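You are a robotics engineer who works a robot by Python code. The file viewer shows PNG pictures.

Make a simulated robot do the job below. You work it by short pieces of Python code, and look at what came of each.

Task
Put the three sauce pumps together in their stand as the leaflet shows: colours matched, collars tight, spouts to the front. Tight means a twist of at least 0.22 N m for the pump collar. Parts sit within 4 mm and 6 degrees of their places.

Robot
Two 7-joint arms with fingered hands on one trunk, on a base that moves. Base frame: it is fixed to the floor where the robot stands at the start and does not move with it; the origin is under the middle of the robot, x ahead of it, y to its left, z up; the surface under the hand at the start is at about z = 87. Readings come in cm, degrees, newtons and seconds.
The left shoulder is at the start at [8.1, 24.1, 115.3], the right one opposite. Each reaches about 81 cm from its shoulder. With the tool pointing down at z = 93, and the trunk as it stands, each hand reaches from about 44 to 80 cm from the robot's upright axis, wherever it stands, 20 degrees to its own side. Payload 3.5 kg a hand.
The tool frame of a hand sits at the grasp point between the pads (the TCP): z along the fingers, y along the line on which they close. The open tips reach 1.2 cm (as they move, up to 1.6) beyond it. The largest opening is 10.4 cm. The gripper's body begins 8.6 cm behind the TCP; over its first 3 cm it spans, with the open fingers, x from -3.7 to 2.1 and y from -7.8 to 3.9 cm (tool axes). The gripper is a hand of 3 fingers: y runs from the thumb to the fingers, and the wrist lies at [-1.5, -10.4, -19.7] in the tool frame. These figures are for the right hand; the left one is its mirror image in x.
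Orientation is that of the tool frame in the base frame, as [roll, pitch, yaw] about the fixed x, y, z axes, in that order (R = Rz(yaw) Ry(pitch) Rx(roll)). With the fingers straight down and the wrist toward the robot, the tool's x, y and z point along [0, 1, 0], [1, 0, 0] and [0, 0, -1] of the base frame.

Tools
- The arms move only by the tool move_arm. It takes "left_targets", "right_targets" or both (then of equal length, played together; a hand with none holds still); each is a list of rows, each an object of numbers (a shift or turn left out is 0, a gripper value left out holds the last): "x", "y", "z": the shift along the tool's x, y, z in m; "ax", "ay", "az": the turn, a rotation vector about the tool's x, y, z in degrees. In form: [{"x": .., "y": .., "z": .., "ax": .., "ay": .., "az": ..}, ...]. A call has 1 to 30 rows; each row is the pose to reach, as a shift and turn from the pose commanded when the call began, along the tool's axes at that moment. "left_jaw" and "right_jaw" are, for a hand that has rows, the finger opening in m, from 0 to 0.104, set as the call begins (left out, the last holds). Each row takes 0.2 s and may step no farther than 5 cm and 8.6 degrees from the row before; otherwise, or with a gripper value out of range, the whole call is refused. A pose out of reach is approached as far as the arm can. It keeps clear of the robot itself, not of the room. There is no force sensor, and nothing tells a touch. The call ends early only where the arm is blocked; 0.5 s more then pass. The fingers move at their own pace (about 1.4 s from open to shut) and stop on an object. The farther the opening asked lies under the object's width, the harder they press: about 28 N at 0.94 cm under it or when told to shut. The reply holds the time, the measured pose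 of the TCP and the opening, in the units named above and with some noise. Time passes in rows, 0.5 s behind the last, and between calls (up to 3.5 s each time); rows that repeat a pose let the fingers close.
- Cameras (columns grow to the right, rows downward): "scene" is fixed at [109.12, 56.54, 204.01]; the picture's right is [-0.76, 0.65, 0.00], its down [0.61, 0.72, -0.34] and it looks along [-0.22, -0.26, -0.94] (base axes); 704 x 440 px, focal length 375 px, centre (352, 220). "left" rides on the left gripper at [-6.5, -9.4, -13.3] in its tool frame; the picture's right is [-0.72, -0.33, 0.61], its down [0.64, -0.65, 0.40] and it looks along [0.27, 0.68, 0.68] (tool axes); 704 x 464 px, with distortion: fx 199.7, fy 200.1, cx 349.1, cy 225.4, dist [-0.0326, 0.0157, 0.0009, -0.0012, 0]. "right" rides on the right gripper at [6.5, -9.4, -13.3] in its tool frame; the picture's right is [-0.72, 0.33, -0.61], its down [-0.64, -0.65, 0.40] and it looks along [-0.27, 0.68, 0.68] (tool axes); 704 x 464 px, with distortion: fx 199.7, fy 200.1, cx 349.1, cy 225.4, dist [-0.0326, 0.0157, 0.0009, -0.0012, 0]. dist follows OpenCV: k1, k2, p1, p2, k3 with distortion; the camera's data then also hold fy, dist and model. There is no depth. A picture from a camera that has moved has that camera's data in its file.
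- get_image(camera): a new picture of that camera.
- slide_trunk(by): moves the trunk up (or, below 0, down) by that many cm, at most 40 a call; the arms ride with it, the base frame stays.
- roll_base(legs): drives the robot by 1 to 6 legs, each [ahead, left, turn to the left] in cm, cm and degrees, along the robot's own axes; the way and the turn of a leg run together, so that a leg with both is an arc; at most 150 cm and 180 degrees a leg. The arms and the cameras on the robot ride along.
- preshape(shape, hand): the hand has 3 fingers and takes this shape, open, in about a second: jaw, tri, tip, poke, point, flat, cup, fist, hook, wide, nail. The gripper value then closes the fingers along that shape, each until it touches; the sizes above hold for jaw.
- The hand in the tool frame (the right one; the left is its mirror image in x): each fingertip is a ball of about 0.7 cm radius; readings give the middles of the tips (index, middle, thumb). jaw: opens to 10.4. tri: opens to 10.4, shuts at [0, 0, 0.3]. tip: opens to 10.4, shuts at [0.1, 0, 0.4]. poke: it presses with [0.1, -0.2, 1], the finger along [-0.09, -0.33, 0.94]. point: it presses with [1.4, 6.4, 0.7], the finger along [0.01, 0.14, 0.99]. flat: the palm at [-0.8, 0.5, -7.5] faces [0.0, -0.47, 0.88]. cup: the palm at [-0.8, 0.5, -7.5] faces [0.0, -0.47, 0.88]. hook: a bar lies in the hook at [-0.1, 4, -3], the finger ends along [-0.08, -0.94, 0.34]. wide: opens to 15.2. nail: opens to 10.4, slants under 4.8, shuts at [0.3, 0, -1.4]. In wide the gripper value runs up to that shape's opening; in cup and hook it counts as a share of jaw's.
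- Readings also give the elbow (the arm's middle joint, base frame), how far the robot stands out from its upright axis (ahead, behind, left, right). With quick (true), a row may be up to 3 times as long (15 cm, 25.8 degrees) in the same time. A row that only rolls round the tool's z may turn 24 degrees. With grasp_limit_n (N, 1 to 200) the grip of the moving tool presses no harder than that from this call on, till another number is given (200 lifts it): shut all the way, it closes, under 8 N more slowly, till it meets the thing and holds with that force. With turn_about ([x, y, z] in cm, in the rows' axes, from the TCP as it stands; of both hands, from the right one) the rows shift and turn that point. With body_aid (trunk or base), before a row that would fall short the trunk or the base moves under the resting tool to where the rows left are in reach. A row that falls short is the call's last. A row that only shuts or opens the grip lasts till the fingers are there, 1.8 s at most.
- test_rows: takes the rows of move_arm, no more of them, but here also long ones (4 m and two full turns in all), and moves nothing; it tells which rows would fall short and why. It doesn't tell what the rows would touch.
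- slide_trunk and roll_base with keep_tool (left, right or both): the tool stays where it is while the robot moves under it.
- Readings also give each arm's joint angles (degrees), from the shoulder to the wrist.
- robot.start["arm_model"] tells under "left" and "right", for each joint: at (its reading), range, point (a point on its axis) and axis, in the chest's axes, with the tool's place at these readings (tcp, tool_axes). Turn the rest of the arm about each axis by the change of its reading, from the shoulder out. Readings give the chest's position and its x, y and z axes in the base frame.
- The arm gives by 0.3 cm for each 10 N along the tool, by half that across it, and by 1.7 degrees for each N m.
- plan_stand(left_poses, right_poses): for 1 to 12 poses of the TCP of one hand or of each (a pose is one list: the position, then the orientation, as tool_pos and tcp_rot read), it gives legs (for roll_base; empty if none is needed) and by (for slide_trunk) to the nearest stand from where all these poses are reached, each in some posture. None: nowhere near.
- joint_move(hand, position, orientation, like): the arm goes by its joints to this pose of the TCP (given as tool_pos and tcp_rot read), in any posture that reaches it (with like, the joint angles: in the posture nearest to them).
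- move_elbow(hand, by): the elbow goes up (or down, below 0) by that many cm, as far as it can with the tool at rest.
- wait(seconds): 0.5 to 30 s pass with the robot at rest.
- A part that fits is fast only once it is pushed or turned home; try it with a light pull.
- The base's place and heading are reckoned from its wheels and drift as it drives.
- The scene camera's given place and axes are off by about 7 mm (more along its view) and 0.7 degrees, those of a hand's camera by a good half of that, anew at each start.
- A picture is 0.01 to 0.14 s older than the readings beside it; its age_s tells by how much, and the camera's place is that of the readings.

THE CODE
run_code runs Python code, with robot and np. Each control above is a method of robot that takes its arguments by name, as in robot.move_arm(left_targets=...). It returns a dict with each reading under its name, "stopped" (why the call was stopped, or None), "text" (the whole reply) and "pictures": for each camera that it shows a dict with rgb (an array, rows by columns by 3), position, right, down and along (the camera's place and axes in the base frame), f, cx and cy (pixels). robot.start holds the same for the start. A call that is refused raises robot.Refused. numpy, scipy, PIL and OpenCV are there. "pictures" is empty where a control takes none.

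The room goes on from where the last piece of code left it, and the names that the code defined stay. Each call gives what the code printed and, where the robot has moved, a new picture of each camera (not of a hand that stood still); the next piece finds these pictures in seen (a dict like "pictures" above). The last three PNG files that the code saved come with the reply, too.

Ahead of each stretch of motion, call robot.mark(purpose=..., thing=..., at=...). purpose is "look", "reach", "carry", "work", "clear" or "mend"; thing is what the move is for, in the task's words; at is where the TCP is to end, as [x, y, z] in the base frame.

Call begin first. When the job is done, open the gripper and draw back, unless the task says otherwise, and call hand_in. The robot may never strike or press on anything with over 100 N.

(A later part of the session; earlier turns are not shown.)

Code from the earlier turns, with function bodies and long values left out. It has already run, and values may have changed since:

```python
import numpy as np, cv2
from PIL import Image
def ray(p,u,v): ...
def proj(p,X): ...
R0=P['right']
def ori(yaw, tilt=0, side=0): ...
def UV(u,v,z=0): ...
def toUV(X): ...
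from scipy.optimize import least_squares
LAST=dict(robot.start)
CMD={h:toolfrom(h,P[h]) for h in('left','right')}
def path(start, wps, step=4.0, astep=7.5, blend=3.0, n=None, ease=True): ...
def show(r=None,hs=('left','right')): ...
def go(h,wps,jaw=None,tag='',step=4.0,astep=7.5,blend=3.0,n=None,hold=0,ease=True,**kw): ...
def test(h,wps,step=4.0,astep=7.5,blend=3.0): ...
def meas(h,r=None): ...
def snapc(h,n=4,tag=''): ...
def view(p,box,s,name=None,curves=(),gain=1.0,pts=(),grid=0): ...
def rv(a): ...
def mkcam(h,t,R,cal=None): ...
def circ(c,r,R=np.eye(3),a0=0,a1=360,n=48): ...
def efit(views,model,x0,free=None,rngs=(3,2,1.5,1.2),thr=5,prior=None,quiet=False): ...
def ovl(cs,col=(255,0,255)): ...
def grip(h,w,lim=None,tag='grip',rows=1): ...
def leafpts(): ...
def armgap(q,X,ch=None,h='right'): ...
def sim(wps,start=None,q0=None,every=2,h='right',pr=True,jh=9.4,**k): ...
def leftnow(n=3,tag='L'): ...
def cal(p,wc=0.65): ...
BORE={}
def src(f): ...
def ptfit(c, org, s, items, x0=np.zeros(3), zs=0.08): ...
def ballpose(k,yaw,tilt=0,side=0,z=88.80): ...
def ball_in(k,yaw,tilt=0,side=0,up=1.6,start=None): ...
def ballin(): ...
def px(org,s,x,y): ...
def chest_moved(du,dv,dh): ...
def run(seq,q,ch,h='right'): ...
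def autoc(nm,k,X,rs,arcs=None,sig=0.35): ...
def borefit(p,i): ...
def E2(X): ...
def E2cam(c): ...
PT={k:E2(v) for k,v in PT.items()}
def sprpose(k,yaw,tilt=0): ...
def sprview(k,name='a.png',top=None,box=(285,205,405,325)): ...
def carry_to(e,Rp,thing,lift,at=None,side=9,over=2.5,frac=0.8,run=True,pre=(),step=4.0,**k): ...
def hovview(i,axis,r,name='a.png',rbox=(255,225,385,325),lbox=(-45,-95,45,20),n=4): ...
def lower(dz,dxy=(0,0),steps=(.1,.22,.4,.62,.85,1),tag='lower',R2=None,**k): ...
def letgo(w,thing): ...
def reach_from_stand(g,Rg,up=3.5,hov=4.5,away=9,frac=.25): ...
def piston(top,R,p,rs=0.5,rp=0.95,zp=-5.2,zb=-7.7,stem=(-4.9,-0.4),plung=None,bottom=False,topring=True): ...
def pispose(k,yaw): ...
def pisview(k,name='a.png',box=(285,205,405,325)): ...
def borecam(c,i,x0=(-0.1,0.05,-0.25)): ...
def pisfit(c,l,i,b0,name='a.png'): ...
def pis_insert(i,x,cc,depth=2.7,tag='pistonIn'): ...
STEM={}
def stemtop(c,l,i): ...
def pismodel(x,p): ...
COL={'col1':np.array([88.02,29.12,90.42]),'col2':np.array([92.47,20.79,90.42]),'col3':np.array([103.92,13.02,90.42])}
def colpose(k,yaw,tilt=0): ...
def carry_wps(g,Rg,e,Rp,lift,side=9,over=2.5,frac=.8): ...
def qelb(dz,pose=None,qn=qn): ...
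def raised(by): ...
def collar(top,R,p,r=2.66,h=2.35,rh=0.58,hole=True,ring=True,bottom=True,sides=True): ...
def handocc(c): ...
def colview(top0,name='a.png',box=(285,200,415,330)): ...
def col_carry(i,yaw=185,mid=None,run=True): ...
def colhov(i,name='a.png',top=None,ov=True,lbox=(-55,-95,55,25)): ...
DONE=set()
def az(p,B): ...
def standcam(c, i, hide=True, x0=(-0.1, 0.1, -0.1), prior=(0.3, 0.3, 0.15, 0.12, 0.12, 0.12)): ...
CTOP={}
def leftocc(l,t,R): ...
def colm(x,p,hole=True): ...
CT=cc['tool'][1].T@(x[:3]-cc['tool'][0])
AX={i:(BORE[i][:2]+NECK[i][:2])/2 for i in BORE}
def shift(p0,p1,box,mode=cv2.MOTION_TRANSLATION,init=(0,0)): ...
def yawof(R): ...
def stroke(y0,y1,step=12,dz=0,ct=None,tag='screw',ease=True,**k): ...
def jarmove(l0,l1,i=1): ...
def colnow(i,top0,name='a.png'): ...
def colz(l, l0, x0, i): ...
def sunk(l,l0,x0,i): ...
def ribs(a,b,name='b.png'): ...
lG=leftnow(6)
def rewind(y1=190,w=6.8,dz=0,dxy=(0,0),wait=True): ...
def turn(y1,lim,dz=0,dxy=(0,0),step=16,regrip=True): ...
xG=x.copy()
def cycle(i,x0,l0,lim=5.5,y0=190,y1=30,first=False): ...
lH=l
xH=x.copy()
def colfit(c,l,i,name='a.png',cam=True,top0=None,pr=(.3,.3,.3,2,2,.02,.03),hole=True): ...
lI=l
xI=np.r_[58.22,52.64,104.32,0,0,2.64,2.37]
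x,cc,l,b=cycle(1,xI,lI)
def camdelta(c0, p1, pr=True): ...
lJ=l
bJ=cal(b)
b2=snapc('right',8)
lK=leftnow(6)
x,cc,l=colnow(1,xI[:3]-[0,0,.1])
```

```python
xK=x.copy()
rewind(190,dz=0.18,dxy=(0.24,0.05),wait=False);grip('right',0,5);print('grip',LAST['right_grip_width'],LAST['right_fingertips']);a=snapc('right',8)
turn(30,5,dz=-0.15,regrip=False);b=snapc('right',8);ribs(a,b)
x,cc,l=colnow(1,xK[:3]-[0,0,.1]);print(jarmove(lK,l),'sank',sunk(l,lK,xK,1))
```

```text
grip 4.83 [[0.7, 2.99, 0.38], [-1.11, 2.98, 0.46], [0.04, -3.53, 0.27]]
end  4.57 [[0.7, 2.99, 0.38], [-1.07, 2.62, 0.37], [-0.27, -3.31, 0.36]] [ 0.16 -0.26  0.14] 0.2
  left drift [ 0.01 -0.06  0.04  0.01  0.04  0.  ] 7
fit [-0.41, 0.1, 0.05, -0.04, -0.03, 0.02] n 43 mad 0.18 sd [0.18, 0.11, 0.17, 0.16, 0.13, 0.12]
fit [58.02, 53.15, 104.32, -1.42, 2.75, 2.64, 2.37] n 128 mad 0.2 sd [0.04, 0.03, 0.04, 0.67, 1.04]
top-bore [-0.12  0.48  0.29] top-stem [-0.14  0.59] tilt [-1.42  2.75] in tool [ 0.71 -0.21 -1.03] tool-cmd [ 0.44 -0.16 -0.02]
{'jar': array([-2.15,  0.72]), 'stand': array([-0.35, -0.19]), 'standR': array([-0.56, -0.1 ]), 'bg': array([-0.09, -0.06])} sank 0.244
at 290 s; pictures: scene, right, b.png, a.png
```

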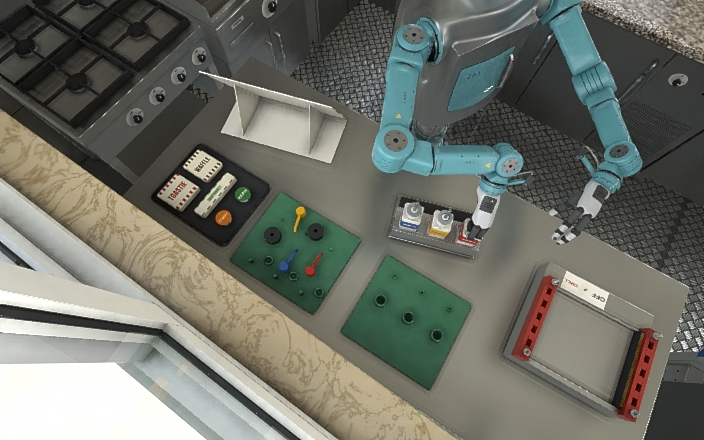

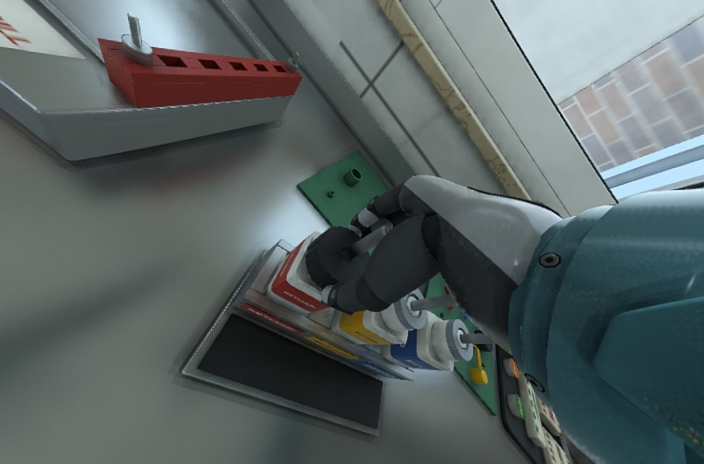

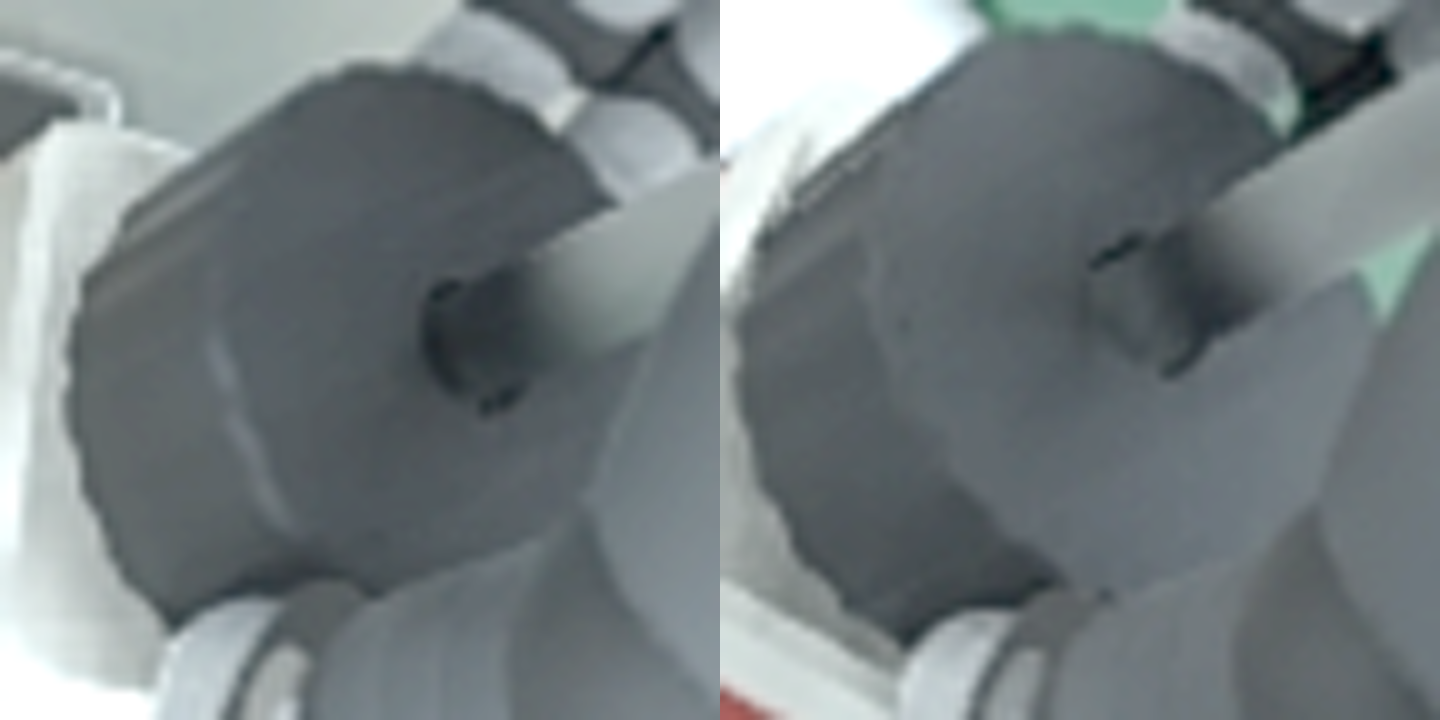

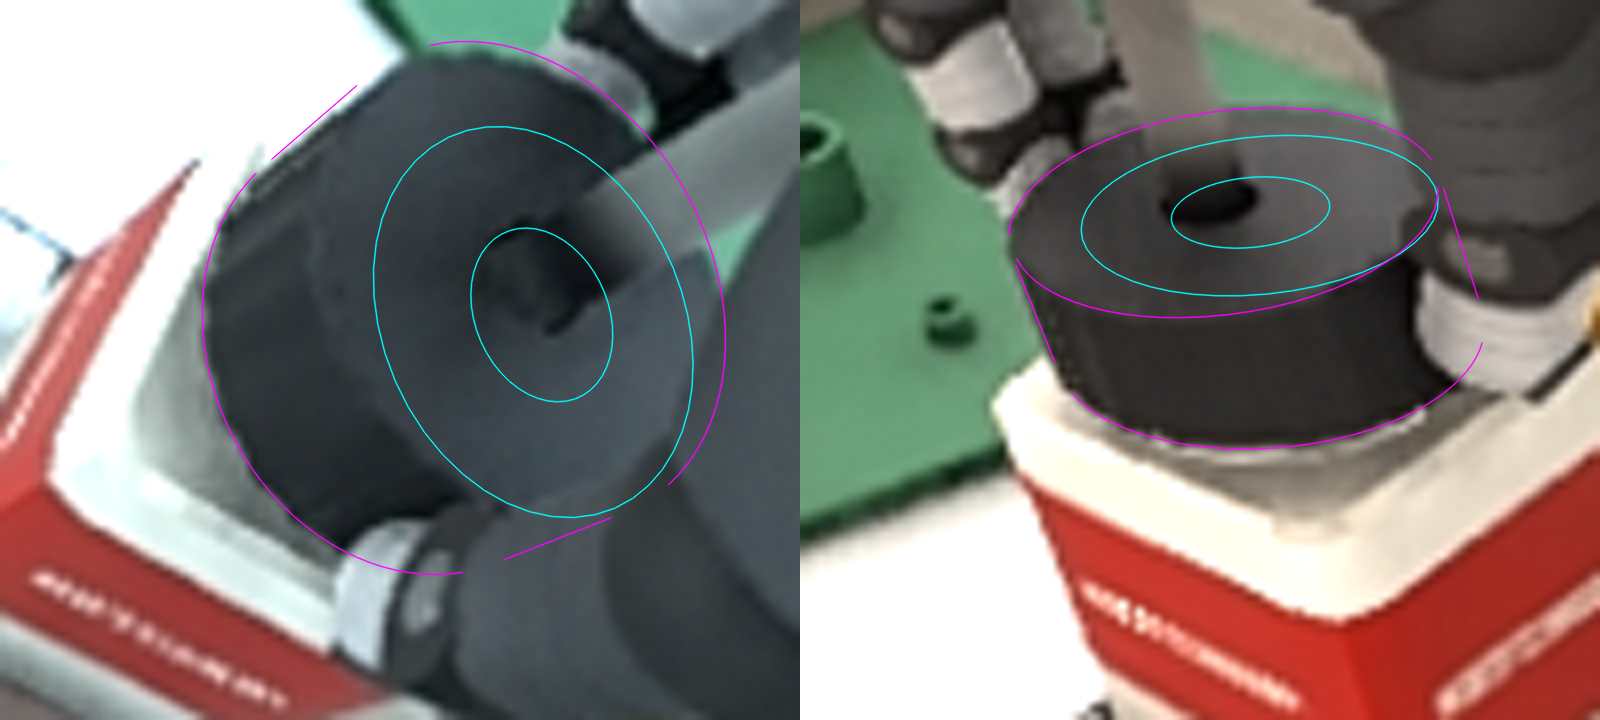

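```python
lL=l;bL=cal(b)
grip('right',6.8,tag='open');print(LAST['right_fingertips'],meas('right')[0]-CMD['right'][0])
b2=snapc('right',8);dx=camdelta(bL,b2)
lM=leftnow(6);print('vs held',jarmove(lL,lM));print('vs unloaded before',jarmove(lK,lM),sunk(lM,lK,xK,1))
x,cc,l=colnow(1,xK[:3]-[0,0,.05]);xM=x.copy()
```

```text
[[0.61, 4.08, 0.43], [-1.12, 4.07, 0.41], [0.01, -4.19, 0.3]] [ 0.07 -0.06 -0.11]
hand moved [-0.08  0.03 -0.08] turned [-0.25  0.37 -0.24] sd yaw 0.005 n 172 -> twist held 0.14 N m
  left drift [ 0.03 -0.04  0.02  0.01  0.03 -0.  ] 6
vs held {'jar': array([ 2.36, -0.77]), 'stand': array([0.37, 0.19]), 'standR': array([0.49, 0.12]), 'bg': array([0.01, 0.02])}
vs unloaded before {'jar': array([ 0.31, -0.2 ]), 'stand': array([-0.  ,  0.01]), 'standR': array([-0.06,  0.01]), 'bg': array([-0.07, -0.05])} -0.009
  left drift [ 0.03 -0.03  0.02  0.01  0.03 -0.  ] 6
fit [-0.16, -0.03, -0.1, -0.01, 0.0, -0.01] n 36 mad 0.15 sd [0.15, 0.1, 0.12, 0.12, 0.12, 0.12]
fit [58.19, 52.71, 104.39, 0.17, 0.73, 2.64, 2.37] n 120 mad 0.16 sd [0.04, 0.02, 0.04, 0.66, 0.84]
top-bore [0.04 0.04 0.36] top-stem [0.03 0.15] tilt [0.17 0.73] in tool [-0.05 -0.15 -1.  ] tool-cmd [0.17 0.02 0.09]
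at 291 s; pictures: scene, right, a.png
```

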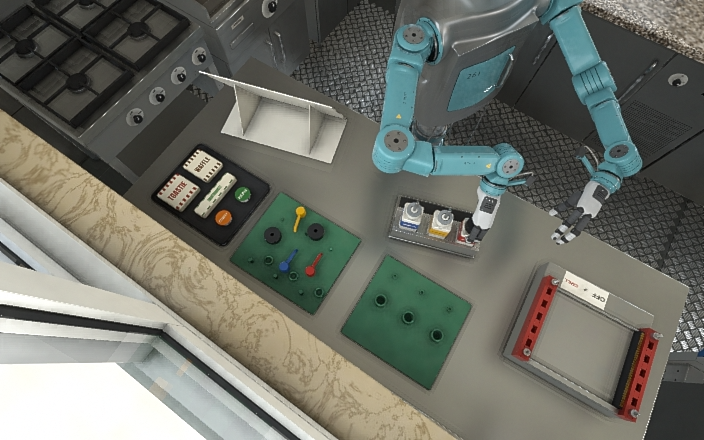

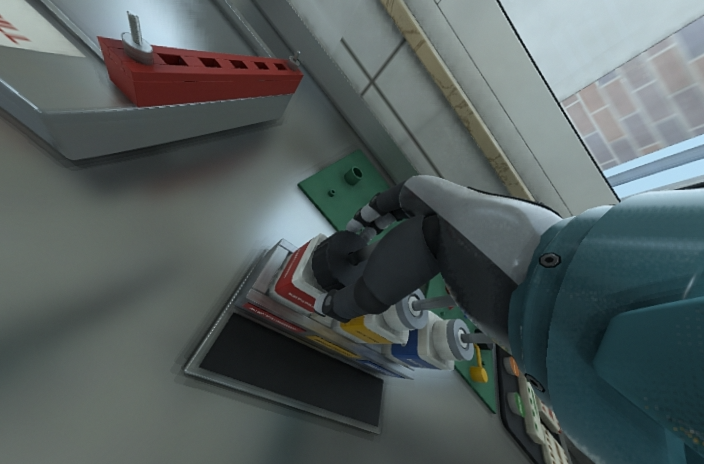

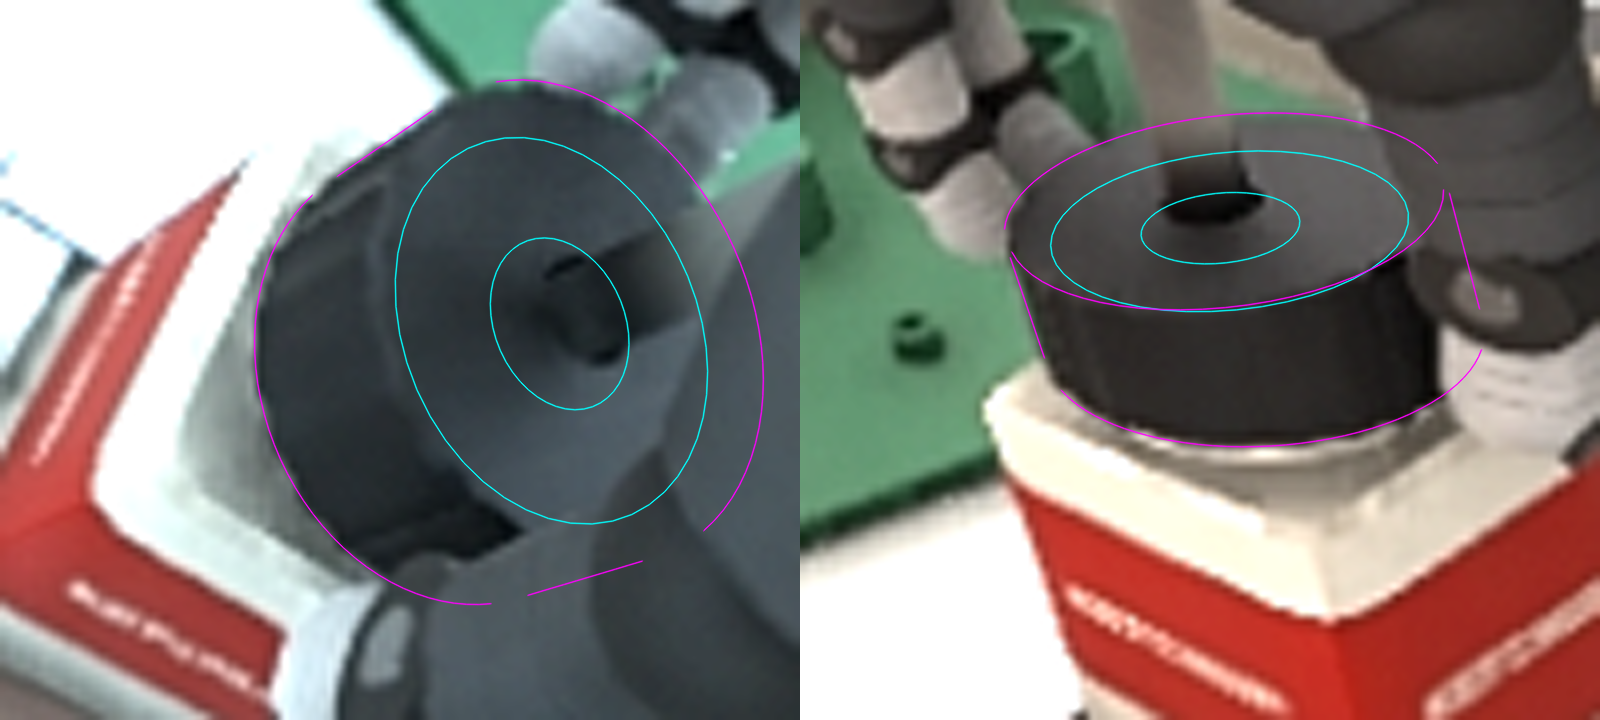

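```python
rewind(100,dz=0.15,wait=False);a0=snapc('right',8);lN=leftnow(6)
grip('right',0,15);print('grip',LAST['right_grip_width'],LAST['right_fingertips']);a=snapc('right',8);lO=leftnow(4)
print('gripping:',end=' ');camdelta(cal(a0),a);print(jarmove(lN,lO))
turn(85,15,step=7.5,regrip=False);b=snapc('right',8);ribs(a,b)
l=leftnow(6);print(jarmove(lN,l))
A=[view(p,(470,205,570,295),5,None,[],2.2) for p in(lN,lO,l)];Image.fromarray(np.hstack(A)).save('a.png')
```

```text
left drift [ 0.02 -0.05 -0.    0.03 -0.    0.  ] 7
grip 4.39 [[0.58, 2.88, 0.38], [-1.19, 2.79, 0.38], [-0.01, -3.23, 0.37]]
  left drift [ 0.03 -0.05  0.01  0.03  0.01 -0.  ] 6
gripping: hand moved [-0.   -0.01 -0.01] turned [-0.04  0.06 -0.23] sd yaw 0.003 n 337 -> twist held 0.14 N m
{'jar': array([-0.25,  0.19]), 'stand': array([0.06, 0.02]), 'standR': array([ 0.07, -0.  ]), 'bg': array([ 6.64, -0.03])}
end  4.36 [[0.75, 2.77, 0.38], [-1.19, 2.79, 0.38], [-0.49, -3.24, 0.3]] [-0.15 -0.16  0.16] 0.8
  left drift [ 0.   -0.05  0.03  0.02  0.03  0.01] 7
{'jar': array([-0.26,  0.29]), 'stand': array([-0.  , -0.19]), 'standR': array([-0.16, -0.07]), 'bg': array([ 3.76, -3.35])}
at 295 s; pictures: scene, right, b.png, a.png
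```

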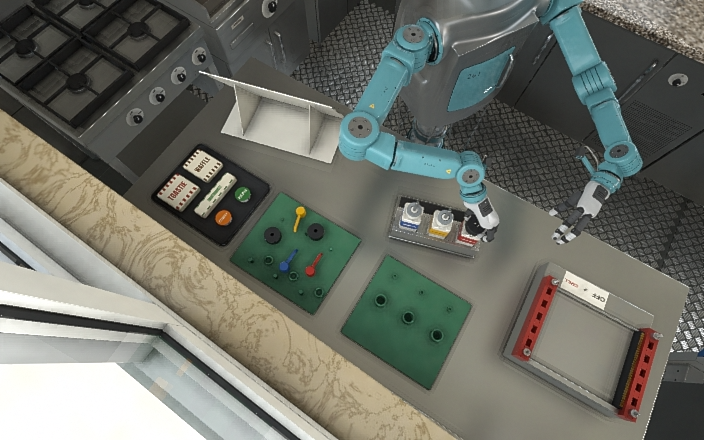

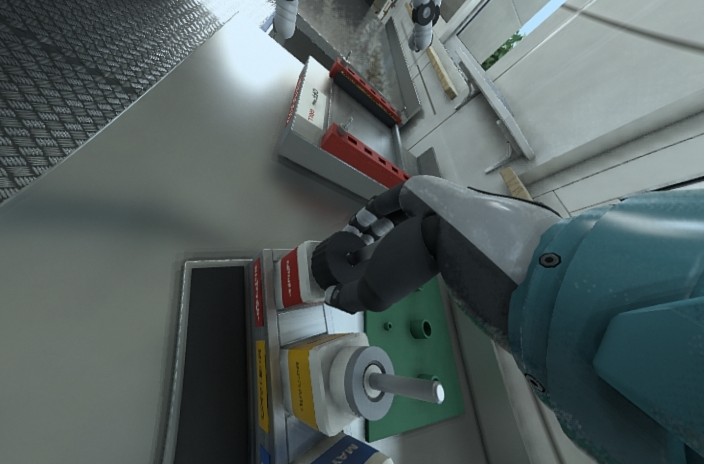

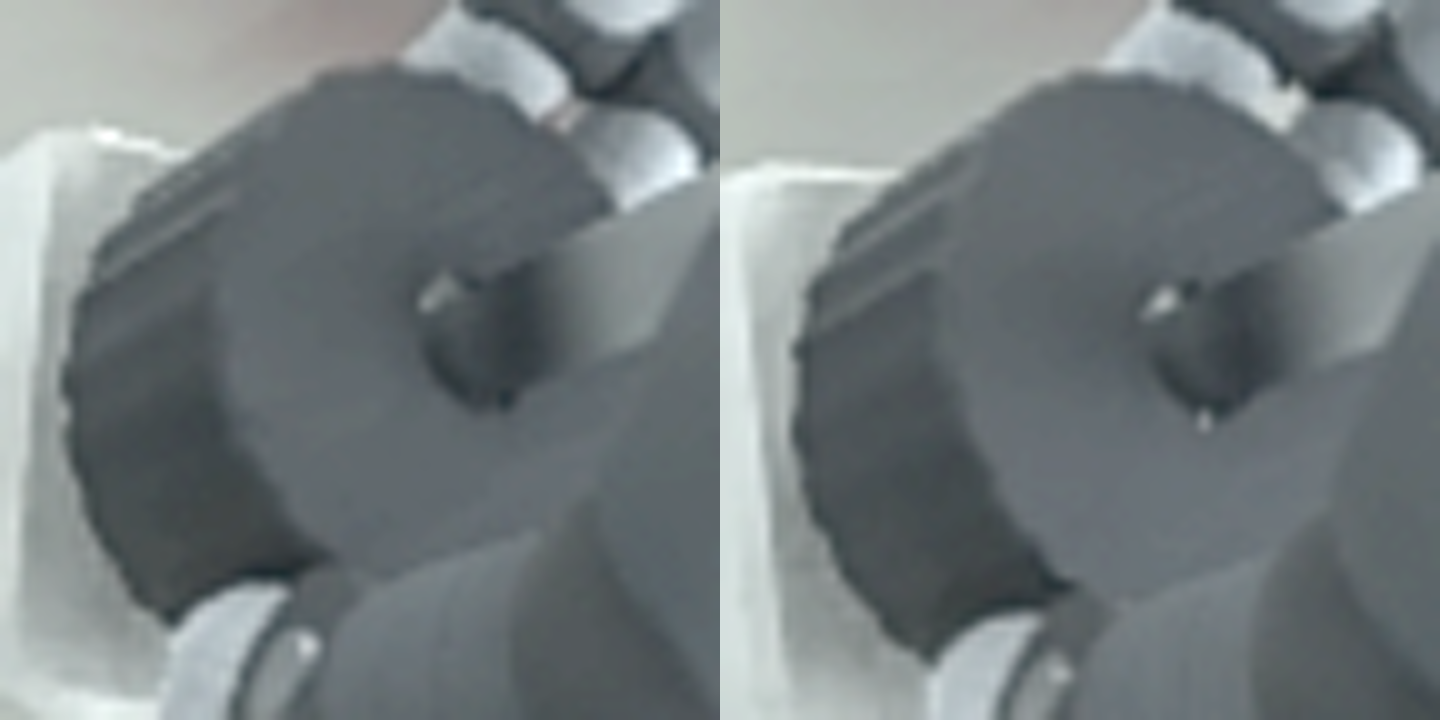

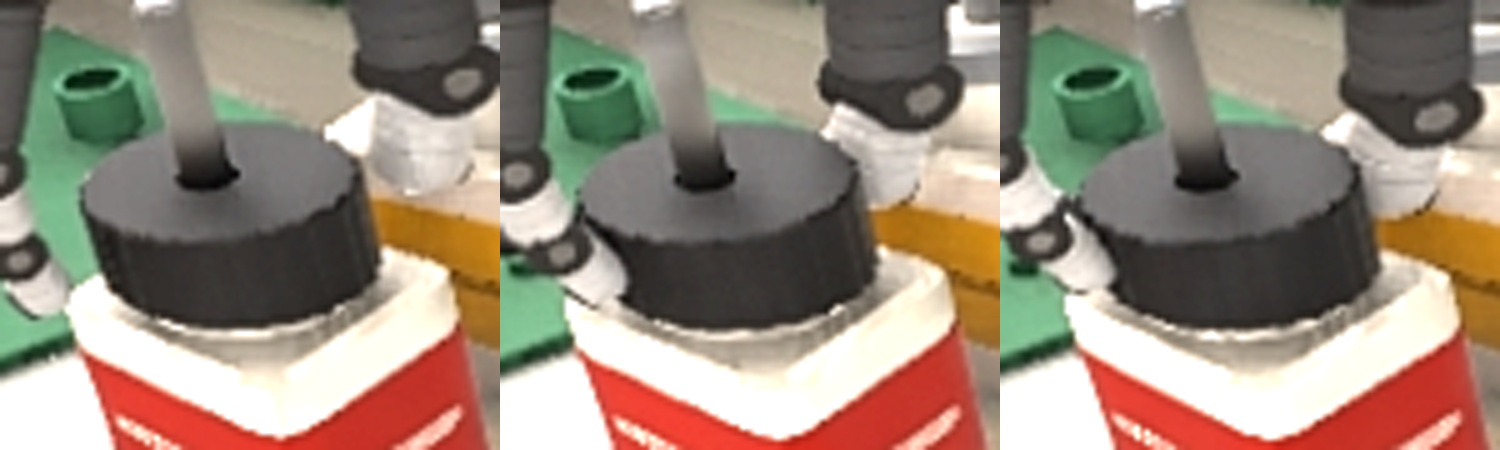

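```python
def cmdcam(p): return {**p,**mkcam('right',*p['cmd']),'tool':p['cmd']}
_uv=np.stack(np.meshgrid(np.arange(704),np.arange(464)),-1).reshape(-1,1,2).astype(np.float64)
_xy=cv2.undistortPointsIter(_uv,np.array([[199.7,0,349.1],[0,200.1,225.4],[0,0,1]]),np.array(R0['dist']),None,None,(3,30,1e-7))[:,0]
def warp_to(cA,cB):
    o=cB['position'];d=_xy[:,:1]*cB['right']+_xy[:,1:]*cB['down']+cB['along'];d/=np.linalg.norm(d,axis=1)[:,None];U=UV(1,0)
    with np.errstate(divide='ignore',invalid='ignore'):
        s0=np.where(d[:,2]<0,(88.5-o[2])/d[:,2],1e9);s1=np.where(d[:,2]<0,-o[2]/d[:,2],1e9);s=np.where((o+d*s0[:,None])@U>46.7,s0,s1)
        s=np.minimum(np.minimum(s,np.where(d@U>0,(122-o@U)/(d@U),1e9)),150)
    m=proj(cA,o+d*s[:,None]).reshape(464,704,2).astype(np.float32)
    return {**cB,'rgb':cv2.remap(cA['rgb'],m[...,0],m[...,1],cv2.INTER_CUBIC,borderMode=cv2.BORDER_REPLICATE)}
def lag(pfree,pload):
    W=warp_to(cmdcam(pfree),cmdcam(pload));x=camdelta(W,pload,False);print('lag: shift',x[:3].round(2),'turn',x[3:].round(2),'-> twist %.2f N m'%(x[5]/1.7));return x
lag(a0,a);lag(a0,b);
```

```text
lag: shift [-0.   -0.01 -0.01] turn [-0.04  0.06 -0.23] -> twist -0.14 N m
lag: shift [-0.81 -0.52  0.29] turn [-0.11  0.03  0.28] -> twist 0.17 N m
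at 295 s; pictures: none, as the robot has not moved
```

```python
a=b
turn(73,15,step=7.5,regrip=False);b=snapc('right',8);ribs(a,b);l=leftnow(6);print(jarmove(lN,l));lP=l
robot.mark(purpose='clear',thing='pump collar',at=[float(v) for v in CMD['right'][0]])
grip('right',7.2,tag='open');print(LAST['right_fingertips'],round(yawof(meas('right')[1])-yawof(CMD['right'][1]),2))
b2=snapc('right',8);dx=camdelta(cal(b),b2);l=leftnow(6);print(jarmove(lN,l),sunk(l,lN,xM,1))
A=[view(p,(470,205,570,295),5,None,[],2.2) for p in(lN,lP,l)];Image.fromarray(np.hstack(A)).save('a.png')
```

```text
end  4.39 [[0.72, 2.9, 0.41], [-1.09, 2.78, 0.31], [-0.44, -3.2, 0.35]] [ 0.11 -0.1   0.16] 0.9
  left drift [ 0.02 -0.04  0.01  0.01  0.01 -0.  ] 7
{'jar': array([-0.21,  0.49]), 'stand': array([ 0.04, -0.04]), 'standR': array([ 0.01, -0.02]), 'bg': array([0.36, 6.49])}
[[0.63, 4.29, 0.43], [-1.03, 4.22, 0.34], [0.0, -4.4, 0.34]] -0.1
hand moved [0.02 0.03 0.03] turned [-0.08  0.04 -1.03] sd yaw 0.006 n 207 -> twist held 0.60 N m
  left drift [ 0.03 -0.04  0.02  0.02  0.02 -0.  ] 7
{'jar': array([-0.12,  0.55]), 'stand': array([0.11, 0.01]), 'standR': array([0.04, 0.02]), 'bg': array([3.77, 7.02])} -0.008
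at 298 s; pictures: scene, right, b.png, a.png
```

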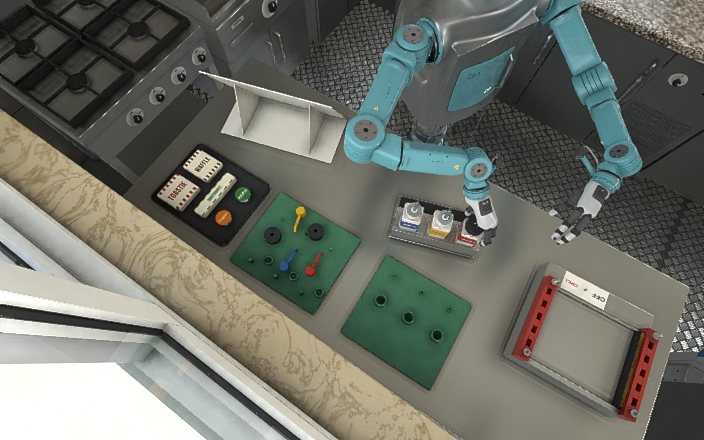

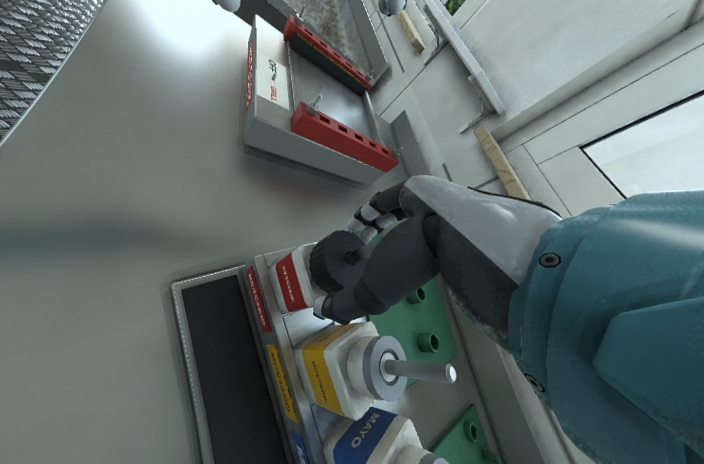

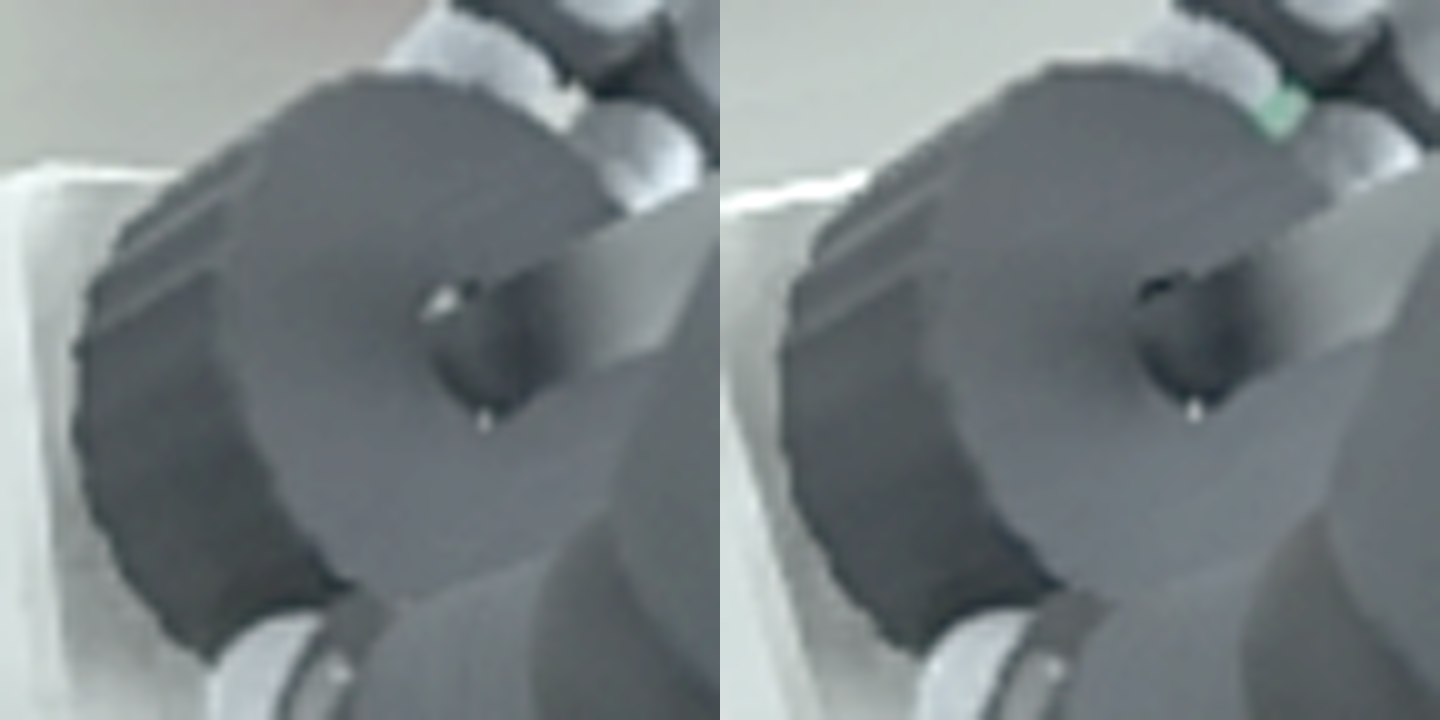

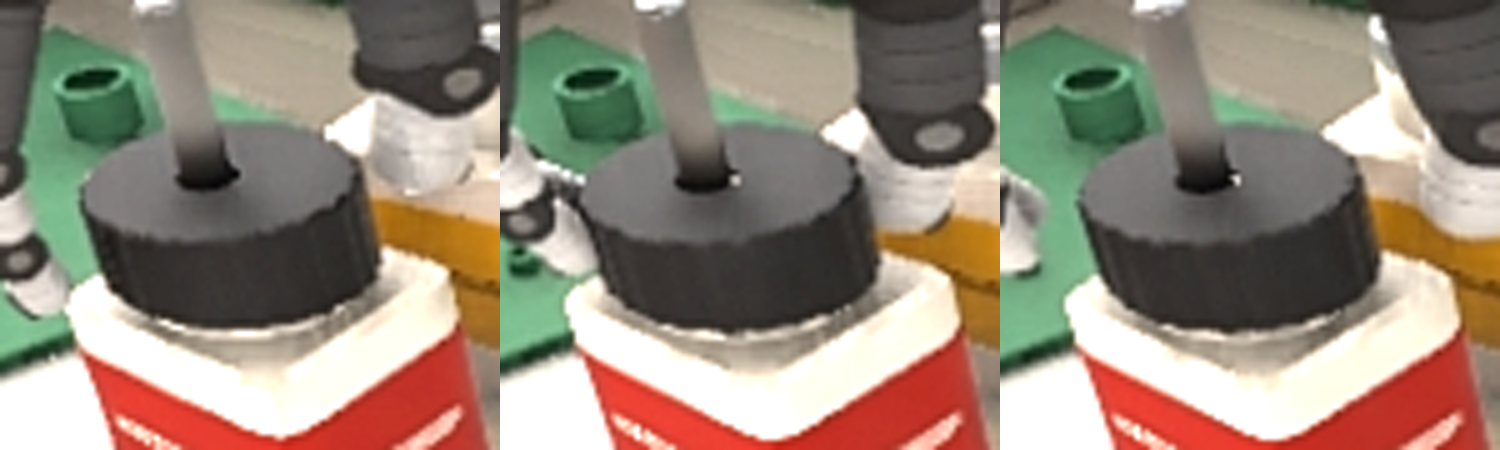

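```python
import inspect
DONE.add(1); CTOP[1]=np.array([58.19,52.71,104.35])
names=['ori','path','play','go','test','sim','grip','letgo','lower','carry_to','reach_from_stand','colpose','colview','col_carry','colhov','colfit','stroke','rewind','turn','colnow','sunk','jarmove','camdelta','snapc','standcam','leftnow','show','meas','both']
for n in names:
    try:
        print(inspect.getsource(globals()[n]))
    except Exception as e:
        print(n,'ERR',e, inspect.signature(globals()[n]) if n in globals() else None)
print(CMD)
```

```text
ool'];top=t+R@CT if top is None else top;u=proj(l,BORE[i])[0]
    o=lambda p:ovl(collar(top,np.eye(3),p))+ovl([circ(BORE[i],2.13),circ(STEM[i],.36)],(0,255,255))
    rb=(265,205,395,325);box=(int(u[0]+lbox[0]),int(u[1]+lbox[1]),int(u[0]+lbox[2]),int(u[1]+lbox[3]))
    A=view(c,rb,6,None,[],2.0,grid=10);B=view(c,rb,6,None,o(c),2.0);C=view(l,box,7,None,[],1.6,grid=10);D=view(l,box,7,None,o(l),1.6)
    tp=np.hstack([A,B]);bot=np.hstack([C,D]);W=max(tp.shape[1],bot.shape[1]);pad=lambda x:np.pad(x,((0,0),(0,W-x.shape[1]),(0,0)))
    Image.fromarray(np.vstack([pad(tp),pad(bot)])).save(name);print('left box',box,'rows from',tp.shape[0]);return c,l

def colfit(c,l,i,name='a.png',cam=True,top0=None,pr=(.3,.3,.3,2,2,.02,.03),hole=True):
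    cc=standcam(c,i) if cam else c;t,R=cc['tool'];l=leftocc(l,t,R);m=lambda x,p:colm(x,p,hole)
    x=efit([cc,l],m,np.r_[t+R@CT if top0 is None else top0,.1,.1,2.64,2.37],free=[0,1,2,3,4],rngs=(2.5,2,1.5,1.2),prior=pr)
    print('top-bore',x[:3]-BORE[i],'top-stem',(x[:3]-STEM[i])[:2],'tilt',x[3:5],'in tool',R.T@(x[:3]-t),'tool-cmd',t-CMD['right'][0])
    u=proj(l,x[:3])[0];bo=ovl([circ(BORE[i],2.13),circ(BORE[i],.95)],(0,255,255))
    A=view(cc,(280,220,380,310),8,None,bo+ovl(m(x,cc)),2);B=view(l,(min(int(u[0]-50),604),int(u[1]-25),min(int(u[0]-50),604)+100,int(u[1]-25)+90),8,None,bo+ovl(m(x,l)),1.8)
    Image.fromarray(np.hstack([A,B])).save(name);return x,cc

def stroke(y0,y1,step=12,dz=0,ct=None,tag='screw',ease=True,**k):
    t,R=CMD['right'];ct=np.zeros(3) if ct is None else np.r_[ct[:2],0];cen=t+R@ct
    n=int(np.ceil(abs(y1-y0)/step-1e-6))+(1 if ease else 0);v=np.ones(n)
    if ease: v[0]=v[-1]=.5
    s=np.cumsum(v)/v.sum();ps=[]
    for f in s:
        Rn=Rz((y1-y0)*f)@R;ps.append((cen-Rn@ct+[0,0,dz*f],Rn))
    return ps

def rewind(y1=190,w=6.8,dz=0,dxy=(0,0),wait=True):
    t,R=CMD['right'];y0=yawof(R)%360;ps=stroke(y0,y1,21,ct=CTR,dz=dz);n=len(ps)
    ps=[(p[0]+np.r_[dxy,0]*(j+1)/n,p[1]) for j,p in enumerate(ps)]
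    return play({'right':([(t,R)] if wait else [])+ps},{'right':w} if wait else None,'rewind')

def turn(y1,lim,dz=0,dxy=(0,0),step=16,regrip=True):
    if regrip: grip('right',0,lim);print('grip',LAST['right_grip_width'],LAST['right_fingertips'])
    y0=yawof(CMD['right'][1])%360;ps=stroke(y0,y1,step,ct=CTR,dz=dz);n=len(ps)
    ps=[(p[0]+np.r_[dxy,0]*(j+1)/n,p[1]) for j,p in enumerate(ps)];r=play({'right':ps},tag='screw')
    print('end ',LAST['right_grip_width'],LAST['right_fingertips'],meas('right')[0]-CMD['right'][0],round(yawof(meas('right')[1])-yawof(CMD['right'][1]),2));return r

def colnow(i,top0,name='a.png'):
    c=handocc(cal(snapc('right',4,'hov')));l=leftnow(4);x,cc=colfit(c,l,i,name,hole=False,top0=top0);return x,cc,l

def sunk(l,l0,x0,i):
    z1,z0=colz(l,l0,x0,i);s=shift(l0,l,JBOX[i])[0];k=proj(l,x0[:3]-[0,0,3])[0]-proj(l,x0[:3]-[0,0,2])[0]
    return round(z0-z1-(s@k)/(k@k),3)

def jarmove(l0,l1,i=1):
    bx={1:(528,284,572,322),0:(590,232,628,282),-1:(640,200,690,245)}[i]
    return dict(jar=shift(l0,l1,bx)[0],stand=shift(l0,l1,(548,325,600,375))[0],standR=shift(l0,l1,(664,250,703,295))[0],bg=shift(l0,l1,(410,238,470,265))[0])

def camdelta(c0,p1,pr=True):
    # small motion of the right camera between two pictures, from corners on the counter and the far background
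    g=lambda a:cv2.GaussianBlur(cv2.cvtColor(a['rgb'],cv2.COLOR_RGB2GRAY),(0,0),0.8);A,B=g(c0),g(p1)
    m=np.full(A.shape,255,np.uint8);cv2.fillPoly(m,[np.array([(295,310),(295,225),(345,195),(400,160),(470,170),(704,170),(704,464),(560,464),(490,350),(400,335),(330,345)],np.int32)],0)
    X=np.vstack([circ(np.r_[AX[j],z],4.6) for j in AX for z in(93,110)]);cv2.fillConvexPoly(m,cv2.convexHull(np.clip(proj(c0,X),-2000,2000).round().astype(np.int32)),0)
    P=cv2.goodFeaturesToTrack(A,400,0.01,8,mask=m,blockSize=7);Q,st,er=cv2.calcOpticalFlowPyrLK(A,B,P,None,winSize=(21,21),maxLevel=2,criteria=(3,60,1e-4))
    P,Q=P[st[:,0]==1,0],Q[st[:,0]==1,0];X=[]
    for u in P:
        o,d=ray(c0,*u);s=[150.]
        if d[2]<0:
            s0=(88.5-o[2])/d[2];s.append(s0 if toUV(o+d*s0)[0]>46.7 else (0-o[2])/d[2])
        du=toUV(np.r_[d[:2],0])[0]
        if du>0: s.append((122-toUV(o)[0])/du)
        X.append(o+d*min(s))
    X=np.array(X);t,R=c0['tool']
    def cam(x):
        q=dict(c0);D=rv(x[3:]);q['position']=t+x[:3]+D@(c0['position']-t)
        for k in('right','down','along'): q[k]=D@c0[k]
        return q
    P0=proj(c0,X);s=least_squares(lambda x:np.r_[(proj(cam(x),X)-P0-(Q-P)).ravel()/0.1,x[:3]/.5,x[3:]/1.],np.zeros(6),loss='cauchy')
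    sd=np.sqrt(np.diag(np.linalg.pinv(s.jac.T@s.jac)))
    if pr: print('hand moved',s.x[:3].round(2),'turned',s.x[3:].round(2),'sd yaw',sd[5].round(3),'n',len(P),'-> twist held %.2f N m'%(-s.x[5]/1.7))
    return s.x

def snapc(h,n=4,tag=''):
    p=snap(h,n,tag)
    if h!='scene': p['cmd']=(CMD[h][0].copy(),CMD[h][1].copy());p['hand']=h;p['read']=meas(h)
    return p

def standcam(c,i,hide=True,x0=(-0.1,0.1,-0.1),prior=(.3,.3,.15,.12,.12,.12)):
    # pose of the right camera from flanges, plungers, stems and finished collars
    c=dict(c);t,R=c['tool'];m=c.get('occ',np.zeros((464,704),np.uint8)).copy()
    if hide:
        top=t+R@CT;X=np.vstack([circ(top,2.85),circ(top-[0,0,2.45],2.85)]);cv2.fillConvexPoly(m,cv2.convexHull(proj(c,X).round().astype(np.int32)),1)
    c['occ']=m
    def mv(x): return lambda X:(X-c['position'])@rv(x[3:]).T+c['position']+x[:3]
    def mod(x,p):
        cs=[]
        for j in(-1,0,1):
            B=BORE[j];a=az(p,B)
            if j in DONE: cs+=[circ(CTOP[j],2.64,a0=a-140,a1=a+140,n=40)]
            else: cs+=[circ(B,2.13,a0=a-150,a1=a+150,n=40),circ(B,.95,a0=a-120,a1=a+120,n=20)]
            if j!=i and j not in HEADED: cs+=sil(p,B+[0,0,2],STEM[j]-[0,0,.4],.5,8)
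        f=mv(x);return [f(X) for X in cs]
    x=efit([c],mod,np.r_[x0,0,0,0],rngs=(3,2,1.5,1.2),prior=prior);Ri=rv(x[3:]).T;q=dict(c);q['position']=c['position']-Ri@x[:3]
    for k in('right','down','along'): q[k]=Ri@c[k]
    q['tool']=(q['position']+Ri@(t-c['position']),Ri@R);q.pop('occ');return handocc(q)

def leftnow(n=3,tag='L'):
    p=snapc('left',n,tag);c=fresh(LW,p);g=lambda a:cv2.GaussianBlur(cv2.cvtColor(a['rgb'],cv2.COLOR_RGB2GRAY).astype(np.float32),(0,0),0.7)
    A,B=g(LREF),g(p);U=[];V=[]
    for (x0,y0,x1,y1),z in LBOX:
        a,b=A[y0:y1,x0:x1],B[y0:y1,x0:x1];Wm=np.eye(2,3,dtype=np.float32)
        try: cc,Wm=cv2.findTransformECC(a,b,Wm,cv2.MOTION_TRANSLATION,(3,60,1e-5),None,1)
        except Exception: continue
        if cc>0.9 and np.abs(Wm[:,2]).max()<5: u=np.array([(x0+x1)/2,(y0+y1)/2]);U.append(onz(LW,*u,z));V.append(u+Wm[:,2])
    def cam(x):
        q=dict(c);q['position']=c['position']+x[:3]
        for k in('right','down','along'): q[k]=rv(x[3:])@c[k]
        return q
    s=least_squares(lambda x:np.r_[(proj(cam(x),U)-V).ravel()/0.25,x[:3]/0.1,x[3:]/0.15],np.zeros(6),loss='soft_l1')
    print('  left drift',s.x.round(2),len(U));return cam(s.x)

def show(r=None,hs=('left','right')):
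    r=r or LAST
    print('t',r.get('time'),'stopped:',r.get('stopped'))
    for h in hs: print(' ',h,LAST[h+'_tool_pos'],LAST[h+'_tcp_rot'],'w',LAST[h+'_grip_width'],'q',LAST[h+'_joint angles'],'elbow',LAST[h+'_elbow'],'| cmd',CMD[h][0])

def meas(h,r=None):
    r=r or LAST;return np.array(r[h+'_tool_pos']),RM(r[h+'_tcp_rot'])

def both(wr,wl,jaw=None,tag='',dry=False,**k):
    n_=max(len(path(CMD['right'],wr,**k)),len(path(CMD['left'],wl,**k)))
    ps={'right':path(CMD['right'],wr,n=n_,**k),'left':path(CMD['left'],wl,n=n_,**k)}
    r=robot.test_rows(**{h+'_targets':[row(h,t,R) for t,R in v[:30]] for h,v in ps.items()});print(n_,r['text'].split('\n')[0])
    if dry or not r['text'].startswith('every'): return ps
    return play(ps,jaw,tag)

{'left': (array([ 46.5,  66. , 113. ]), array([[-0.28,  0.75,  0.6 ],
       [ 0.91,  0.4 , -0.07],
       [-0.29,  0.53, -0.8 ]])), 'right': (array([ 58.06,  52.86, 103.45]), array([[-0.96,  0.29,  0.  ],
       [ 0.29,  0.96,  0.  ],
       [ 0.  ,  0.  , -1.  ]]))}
at 298 s; pictures: none, as the robot has not moved
```

```python
for yaw in (45,35,55):
    g,Rg=colpose('col2',yaw);t,R=CMD['right']
    w=[(t+[0,0,9.3],R),(np.array([77,37.5,112.8]),ori(73+(yaw-73)*.55)),(g+[-2.5,2.5,8],Rg),(g+[0,0,3.5],Rg),(g,Rg)]
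    print(yaw,g);sim(w,jh=15.4,blend=2.5,pr=(yaw==45));test('right',w,blend=2.5)
    ps=path(CMD['right'],w,blend=2.5)
    print([ (np.round(p[0],1).tolist()) for p in ps[:10]])
# gaps of the open fingers to neighbours on the mat
for yaw in (45,35,55):
    g,Rg=colpose('col2',yaw)
    tips=[g+Rg@np.array(a) for a in([0.6,4.3,.3],[-1.1,4.3,.4],[0,-4.4,.2])]
    segs={k:(np.array(PT[k][:2]),np.array(PT[k+'tip'][:2])) for k in('red','blue','yel')}
    def dseg(p,a,b):
        s=np.clip((p-a)@(b-a)/((b-a)@(b-a)),0,1);return np.linalg.norm(p-a-s*(b-a))
    print(yaw,{k:round(min(dseg(tp[:2],*v) for tp in tips),1) for k,v in segs.items()})
```

```text
45 [92.45 20.77 89.74]
   [ 58.1  52.9 109.4] [101.  59. -92. 115.  61. -75.  66.] 0.0 [ 77.  -3. 128.] leaf 14.7 jars 15.0
   [ 61.6  50.  112.8] [105.  66. -89. 118.  65. -79.  63.] 0.0 [ 77.  -7. 129.] leaf 13.3 jars 17.9
   [ 67.8  45.  112.8] [105.  80. -89. 123.  67. -79.  58.] 0.0 [ 77. -14. 128.] leaf 10.2 jars 17.3
   [ 74.   40.  112.8] [106.  92. -88. 123.  68. -77.  51.] 0.0 [ 75. -20. 127.] leaf 8.0 jars 17.6
   [ 79.1  35.2 110.3] [105. 103. -91. 123.  67. -72.  45.] 0.0 [ 72. -25. 126.] leaf 6.1 jars 17.1
   [ 83.3  30.6 105.5] [102. 112. -97. 120.  64. -61.  42.] 0.0 [ 69. -28. 125.] leaf 5.9 jars 16.4
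   [ 87.5  26.  100.6] [ 100.  118. -105.  114.   61.  -50.   39.] 0.0 [ 66. -30. 125.] leaf 5.0 jars 18.1
   [91.4 21.8 95.1] [  99.  119. -114.  104.   62.  -38.   34.] 0.0 [ 66. -31. 124.] leaf 4.1 jars 21.4
   [92.4 20.8 89.7] [ 102.  116. -126.   97.   58.  -27.   37.] 0.0 [ 67. -30. 123.] leaf 2.9 jars 22.3
rows 18 max err 0.0 min leaf 2.9 min jars 11.6 min margin 21.0 q end [ 102.  116. -126.   97.   58.  -27.   37.]
18 every row is in reach
[[58.1, 52.9, 105.5], [58.1, 52.9, 109.4], [58.9, 52.2, 112.4], [61.6, 50.0, 112.8], [64.8, 47.4, 112.8], [67.8, 45.0, 112.8], [70.9, 42.4, 112.8], [74.0, 40.0, 112.8], [76.9, 37.5, 112.4], [79.1, 35.2, 110.3]]
35 [92.45 20.77 89.74]
rows 18 max err 0.0 min leaf 2.9 min jars 11.6 min margin 20.0 q end [ 102.  115. -127.  100.   45.  -34.   58.]
18 every row is in reach
[[58.1, 52.9, 105.5], [58.1, 52.9, 109.4], [58.9, 52.2, 112.4], [61.6, 50.0, 112.8], [64.8, 47.4, 112.8], [67.8, 45.0, 112.8], [70.9, 42.4, 112.8], [74.0, 40.0, 112.8], [76.9, 37.5, 112.4], [79.1, 35.2, 110.3]]
55 [92.45 20.77 89.74]
rows 18 max err 0.01 min leaf 2.8 min jars 11.6 min margin 21.0 q end [ 103.  116. -126.   93.   79.  -24.    9.]
18 every row is in reach
[[58.1, 52.9, 105.5], [58.1, 52.9, 109.4], [58.9, 52.2, 112.4], [61.6, 50.0, 112.8], [64.8, 47.4, 112.8], [67.8, 45.0, 112.8], [70.9, 42.4, 112.8], [74.0, 40.0, 112.8], [76.9, 37.5, 112.4], [79.1, 35.2, 110.3]]
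45 {'red': np.float64(3.4), 'blue': np.float64(4.8), 'yel': np.float64(6.0)}
35 {'red': np.float64(3.9), 'blue': np.float64(4.3), 'yel': np.float64(6.3)}
55 {'red': np.float64(3.2), 'blue': np.float64(5.4), 'yel': np.float64(5.2)}
at 298 s; pictures: scene
```

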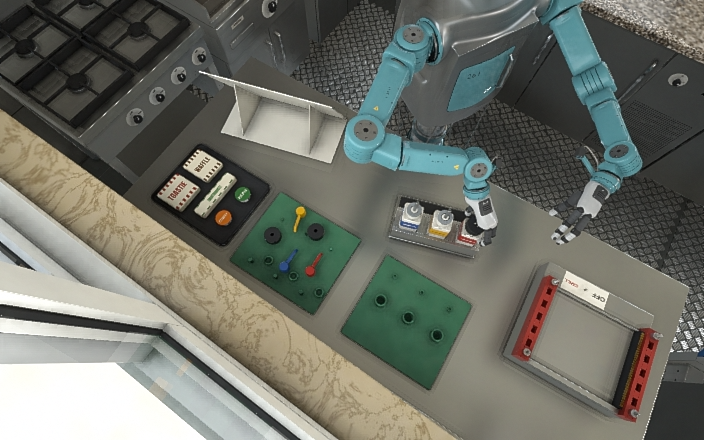

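```python
g,Rg=colpose('col1',55)
for k,yaw,tl,sd in(('col1',55,0,0),('col2',45,0,0),('col2',30,0,0),('col2',65,0,0),('col3',20,0,0),('col3',45,0,0)):
    g,Rg=colpose(k,yaw);w=[(t+[0,0,9.3],R),(np.array([77,37.5,112.8]),ori(73+(yaw-73)*.55)),(g+[-2.5,2.5,8],Rg),(g+[0,0,3.5],Rg),(g,Rg)]
    print(k,yaw);sim(w,jh=15.4,blend=2.5,pr=False)
print(LAST['right_elbow'],LAST['right_joint angles'])
```

```text
col1 55
rows 17 max err 0.0 min leaf 5.2 min jars 11.5 min margin 21.0 q end [  95.  103. -123.  100.   51.  -26.   48.]
col2 45
rows 18 max err 0.0 min leaf 2.9 min jars 11.6 min margin 21.0 q end [ 102.  116. -126.   97.   58.  -27.   37.]
col2 30
rows 18 max err 0.0 min leaf 3.1 min jars 11.6 min margin 20.0 q end [ 101.  114. -126.  101.   41.  -37.   67.]
col2 65
rows 18 max err 0.01 min leaf 1.5 min jars 11.6 min margin 19.0 q end [ 109.  116. -128.   88.   98.  -28.  -21.]
col3 20
rows 21 max err 0.02 min leaf 2.6 min jars 11.6 min margin 16.0 q end [ 107.  111. -131.   71.   70.  -28.   39.]
col3 45
rows 21 max err 0.02 min leaf 0.0 min jars 11.6 min margin 12.0 q end [ 125.  114. -135.   59.  106.  -35.  -27.]
[74.6, 20.74, 125.85] [94.0, 59.1, -94.9, 115.3, 52.2, -69.7, 70.7]
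at 298 s; pictures: none, as the robot has not moved
```

```python
yaw=38;g,Rg=colpose('col2',yaw);t,R=CMD['right']
w=[(t+[0,0,9.5],R),(np.array([77,37.5,112.8]),ori(73+(yaw-73)*.55)),(g+[-2.5,2.5,8],Rg),(g+[0,0,2.2],Rg)]
if test('right',w,blend=2.0):
    robot.mark(purpose='reach',thing='pump collar',at=[float(a) for a in g])
    go('right',w,jaw=7.2,tag='reachCol2',blend=2.0,hold=1);show(hs=['right'])
    print('leaf gap',armgap(np.array(LAST['right_joint angles']),leafpts()))
    c,top=colview(COL['col2'],box=(285,180,425,330));print(top,COL['col2'])
```

```text
18 every row is in reach
t 302.0 stopped: None
  right [92.36, 20.69, 91.98] [-179.8, -0.1, 128.3] w 7.07 q [99.5, 117.2, -120.1, 101.5, 53.4, -34.8, 47.1] elbow [72.73, -8.87, 123.93] | cmd [92.45 20.77 91.94]
leaf gap 3.5778633581162964
fit [92.37, 20.73] n 95 mad 0.16 sd [0.02, 0.01]
collar top in tool [ 0.02 -0.03  1.54]
[92.37 20.73 90.42] [92.47 20.79 90.42]
at 302 s; pictures: scene, right, a.png
```

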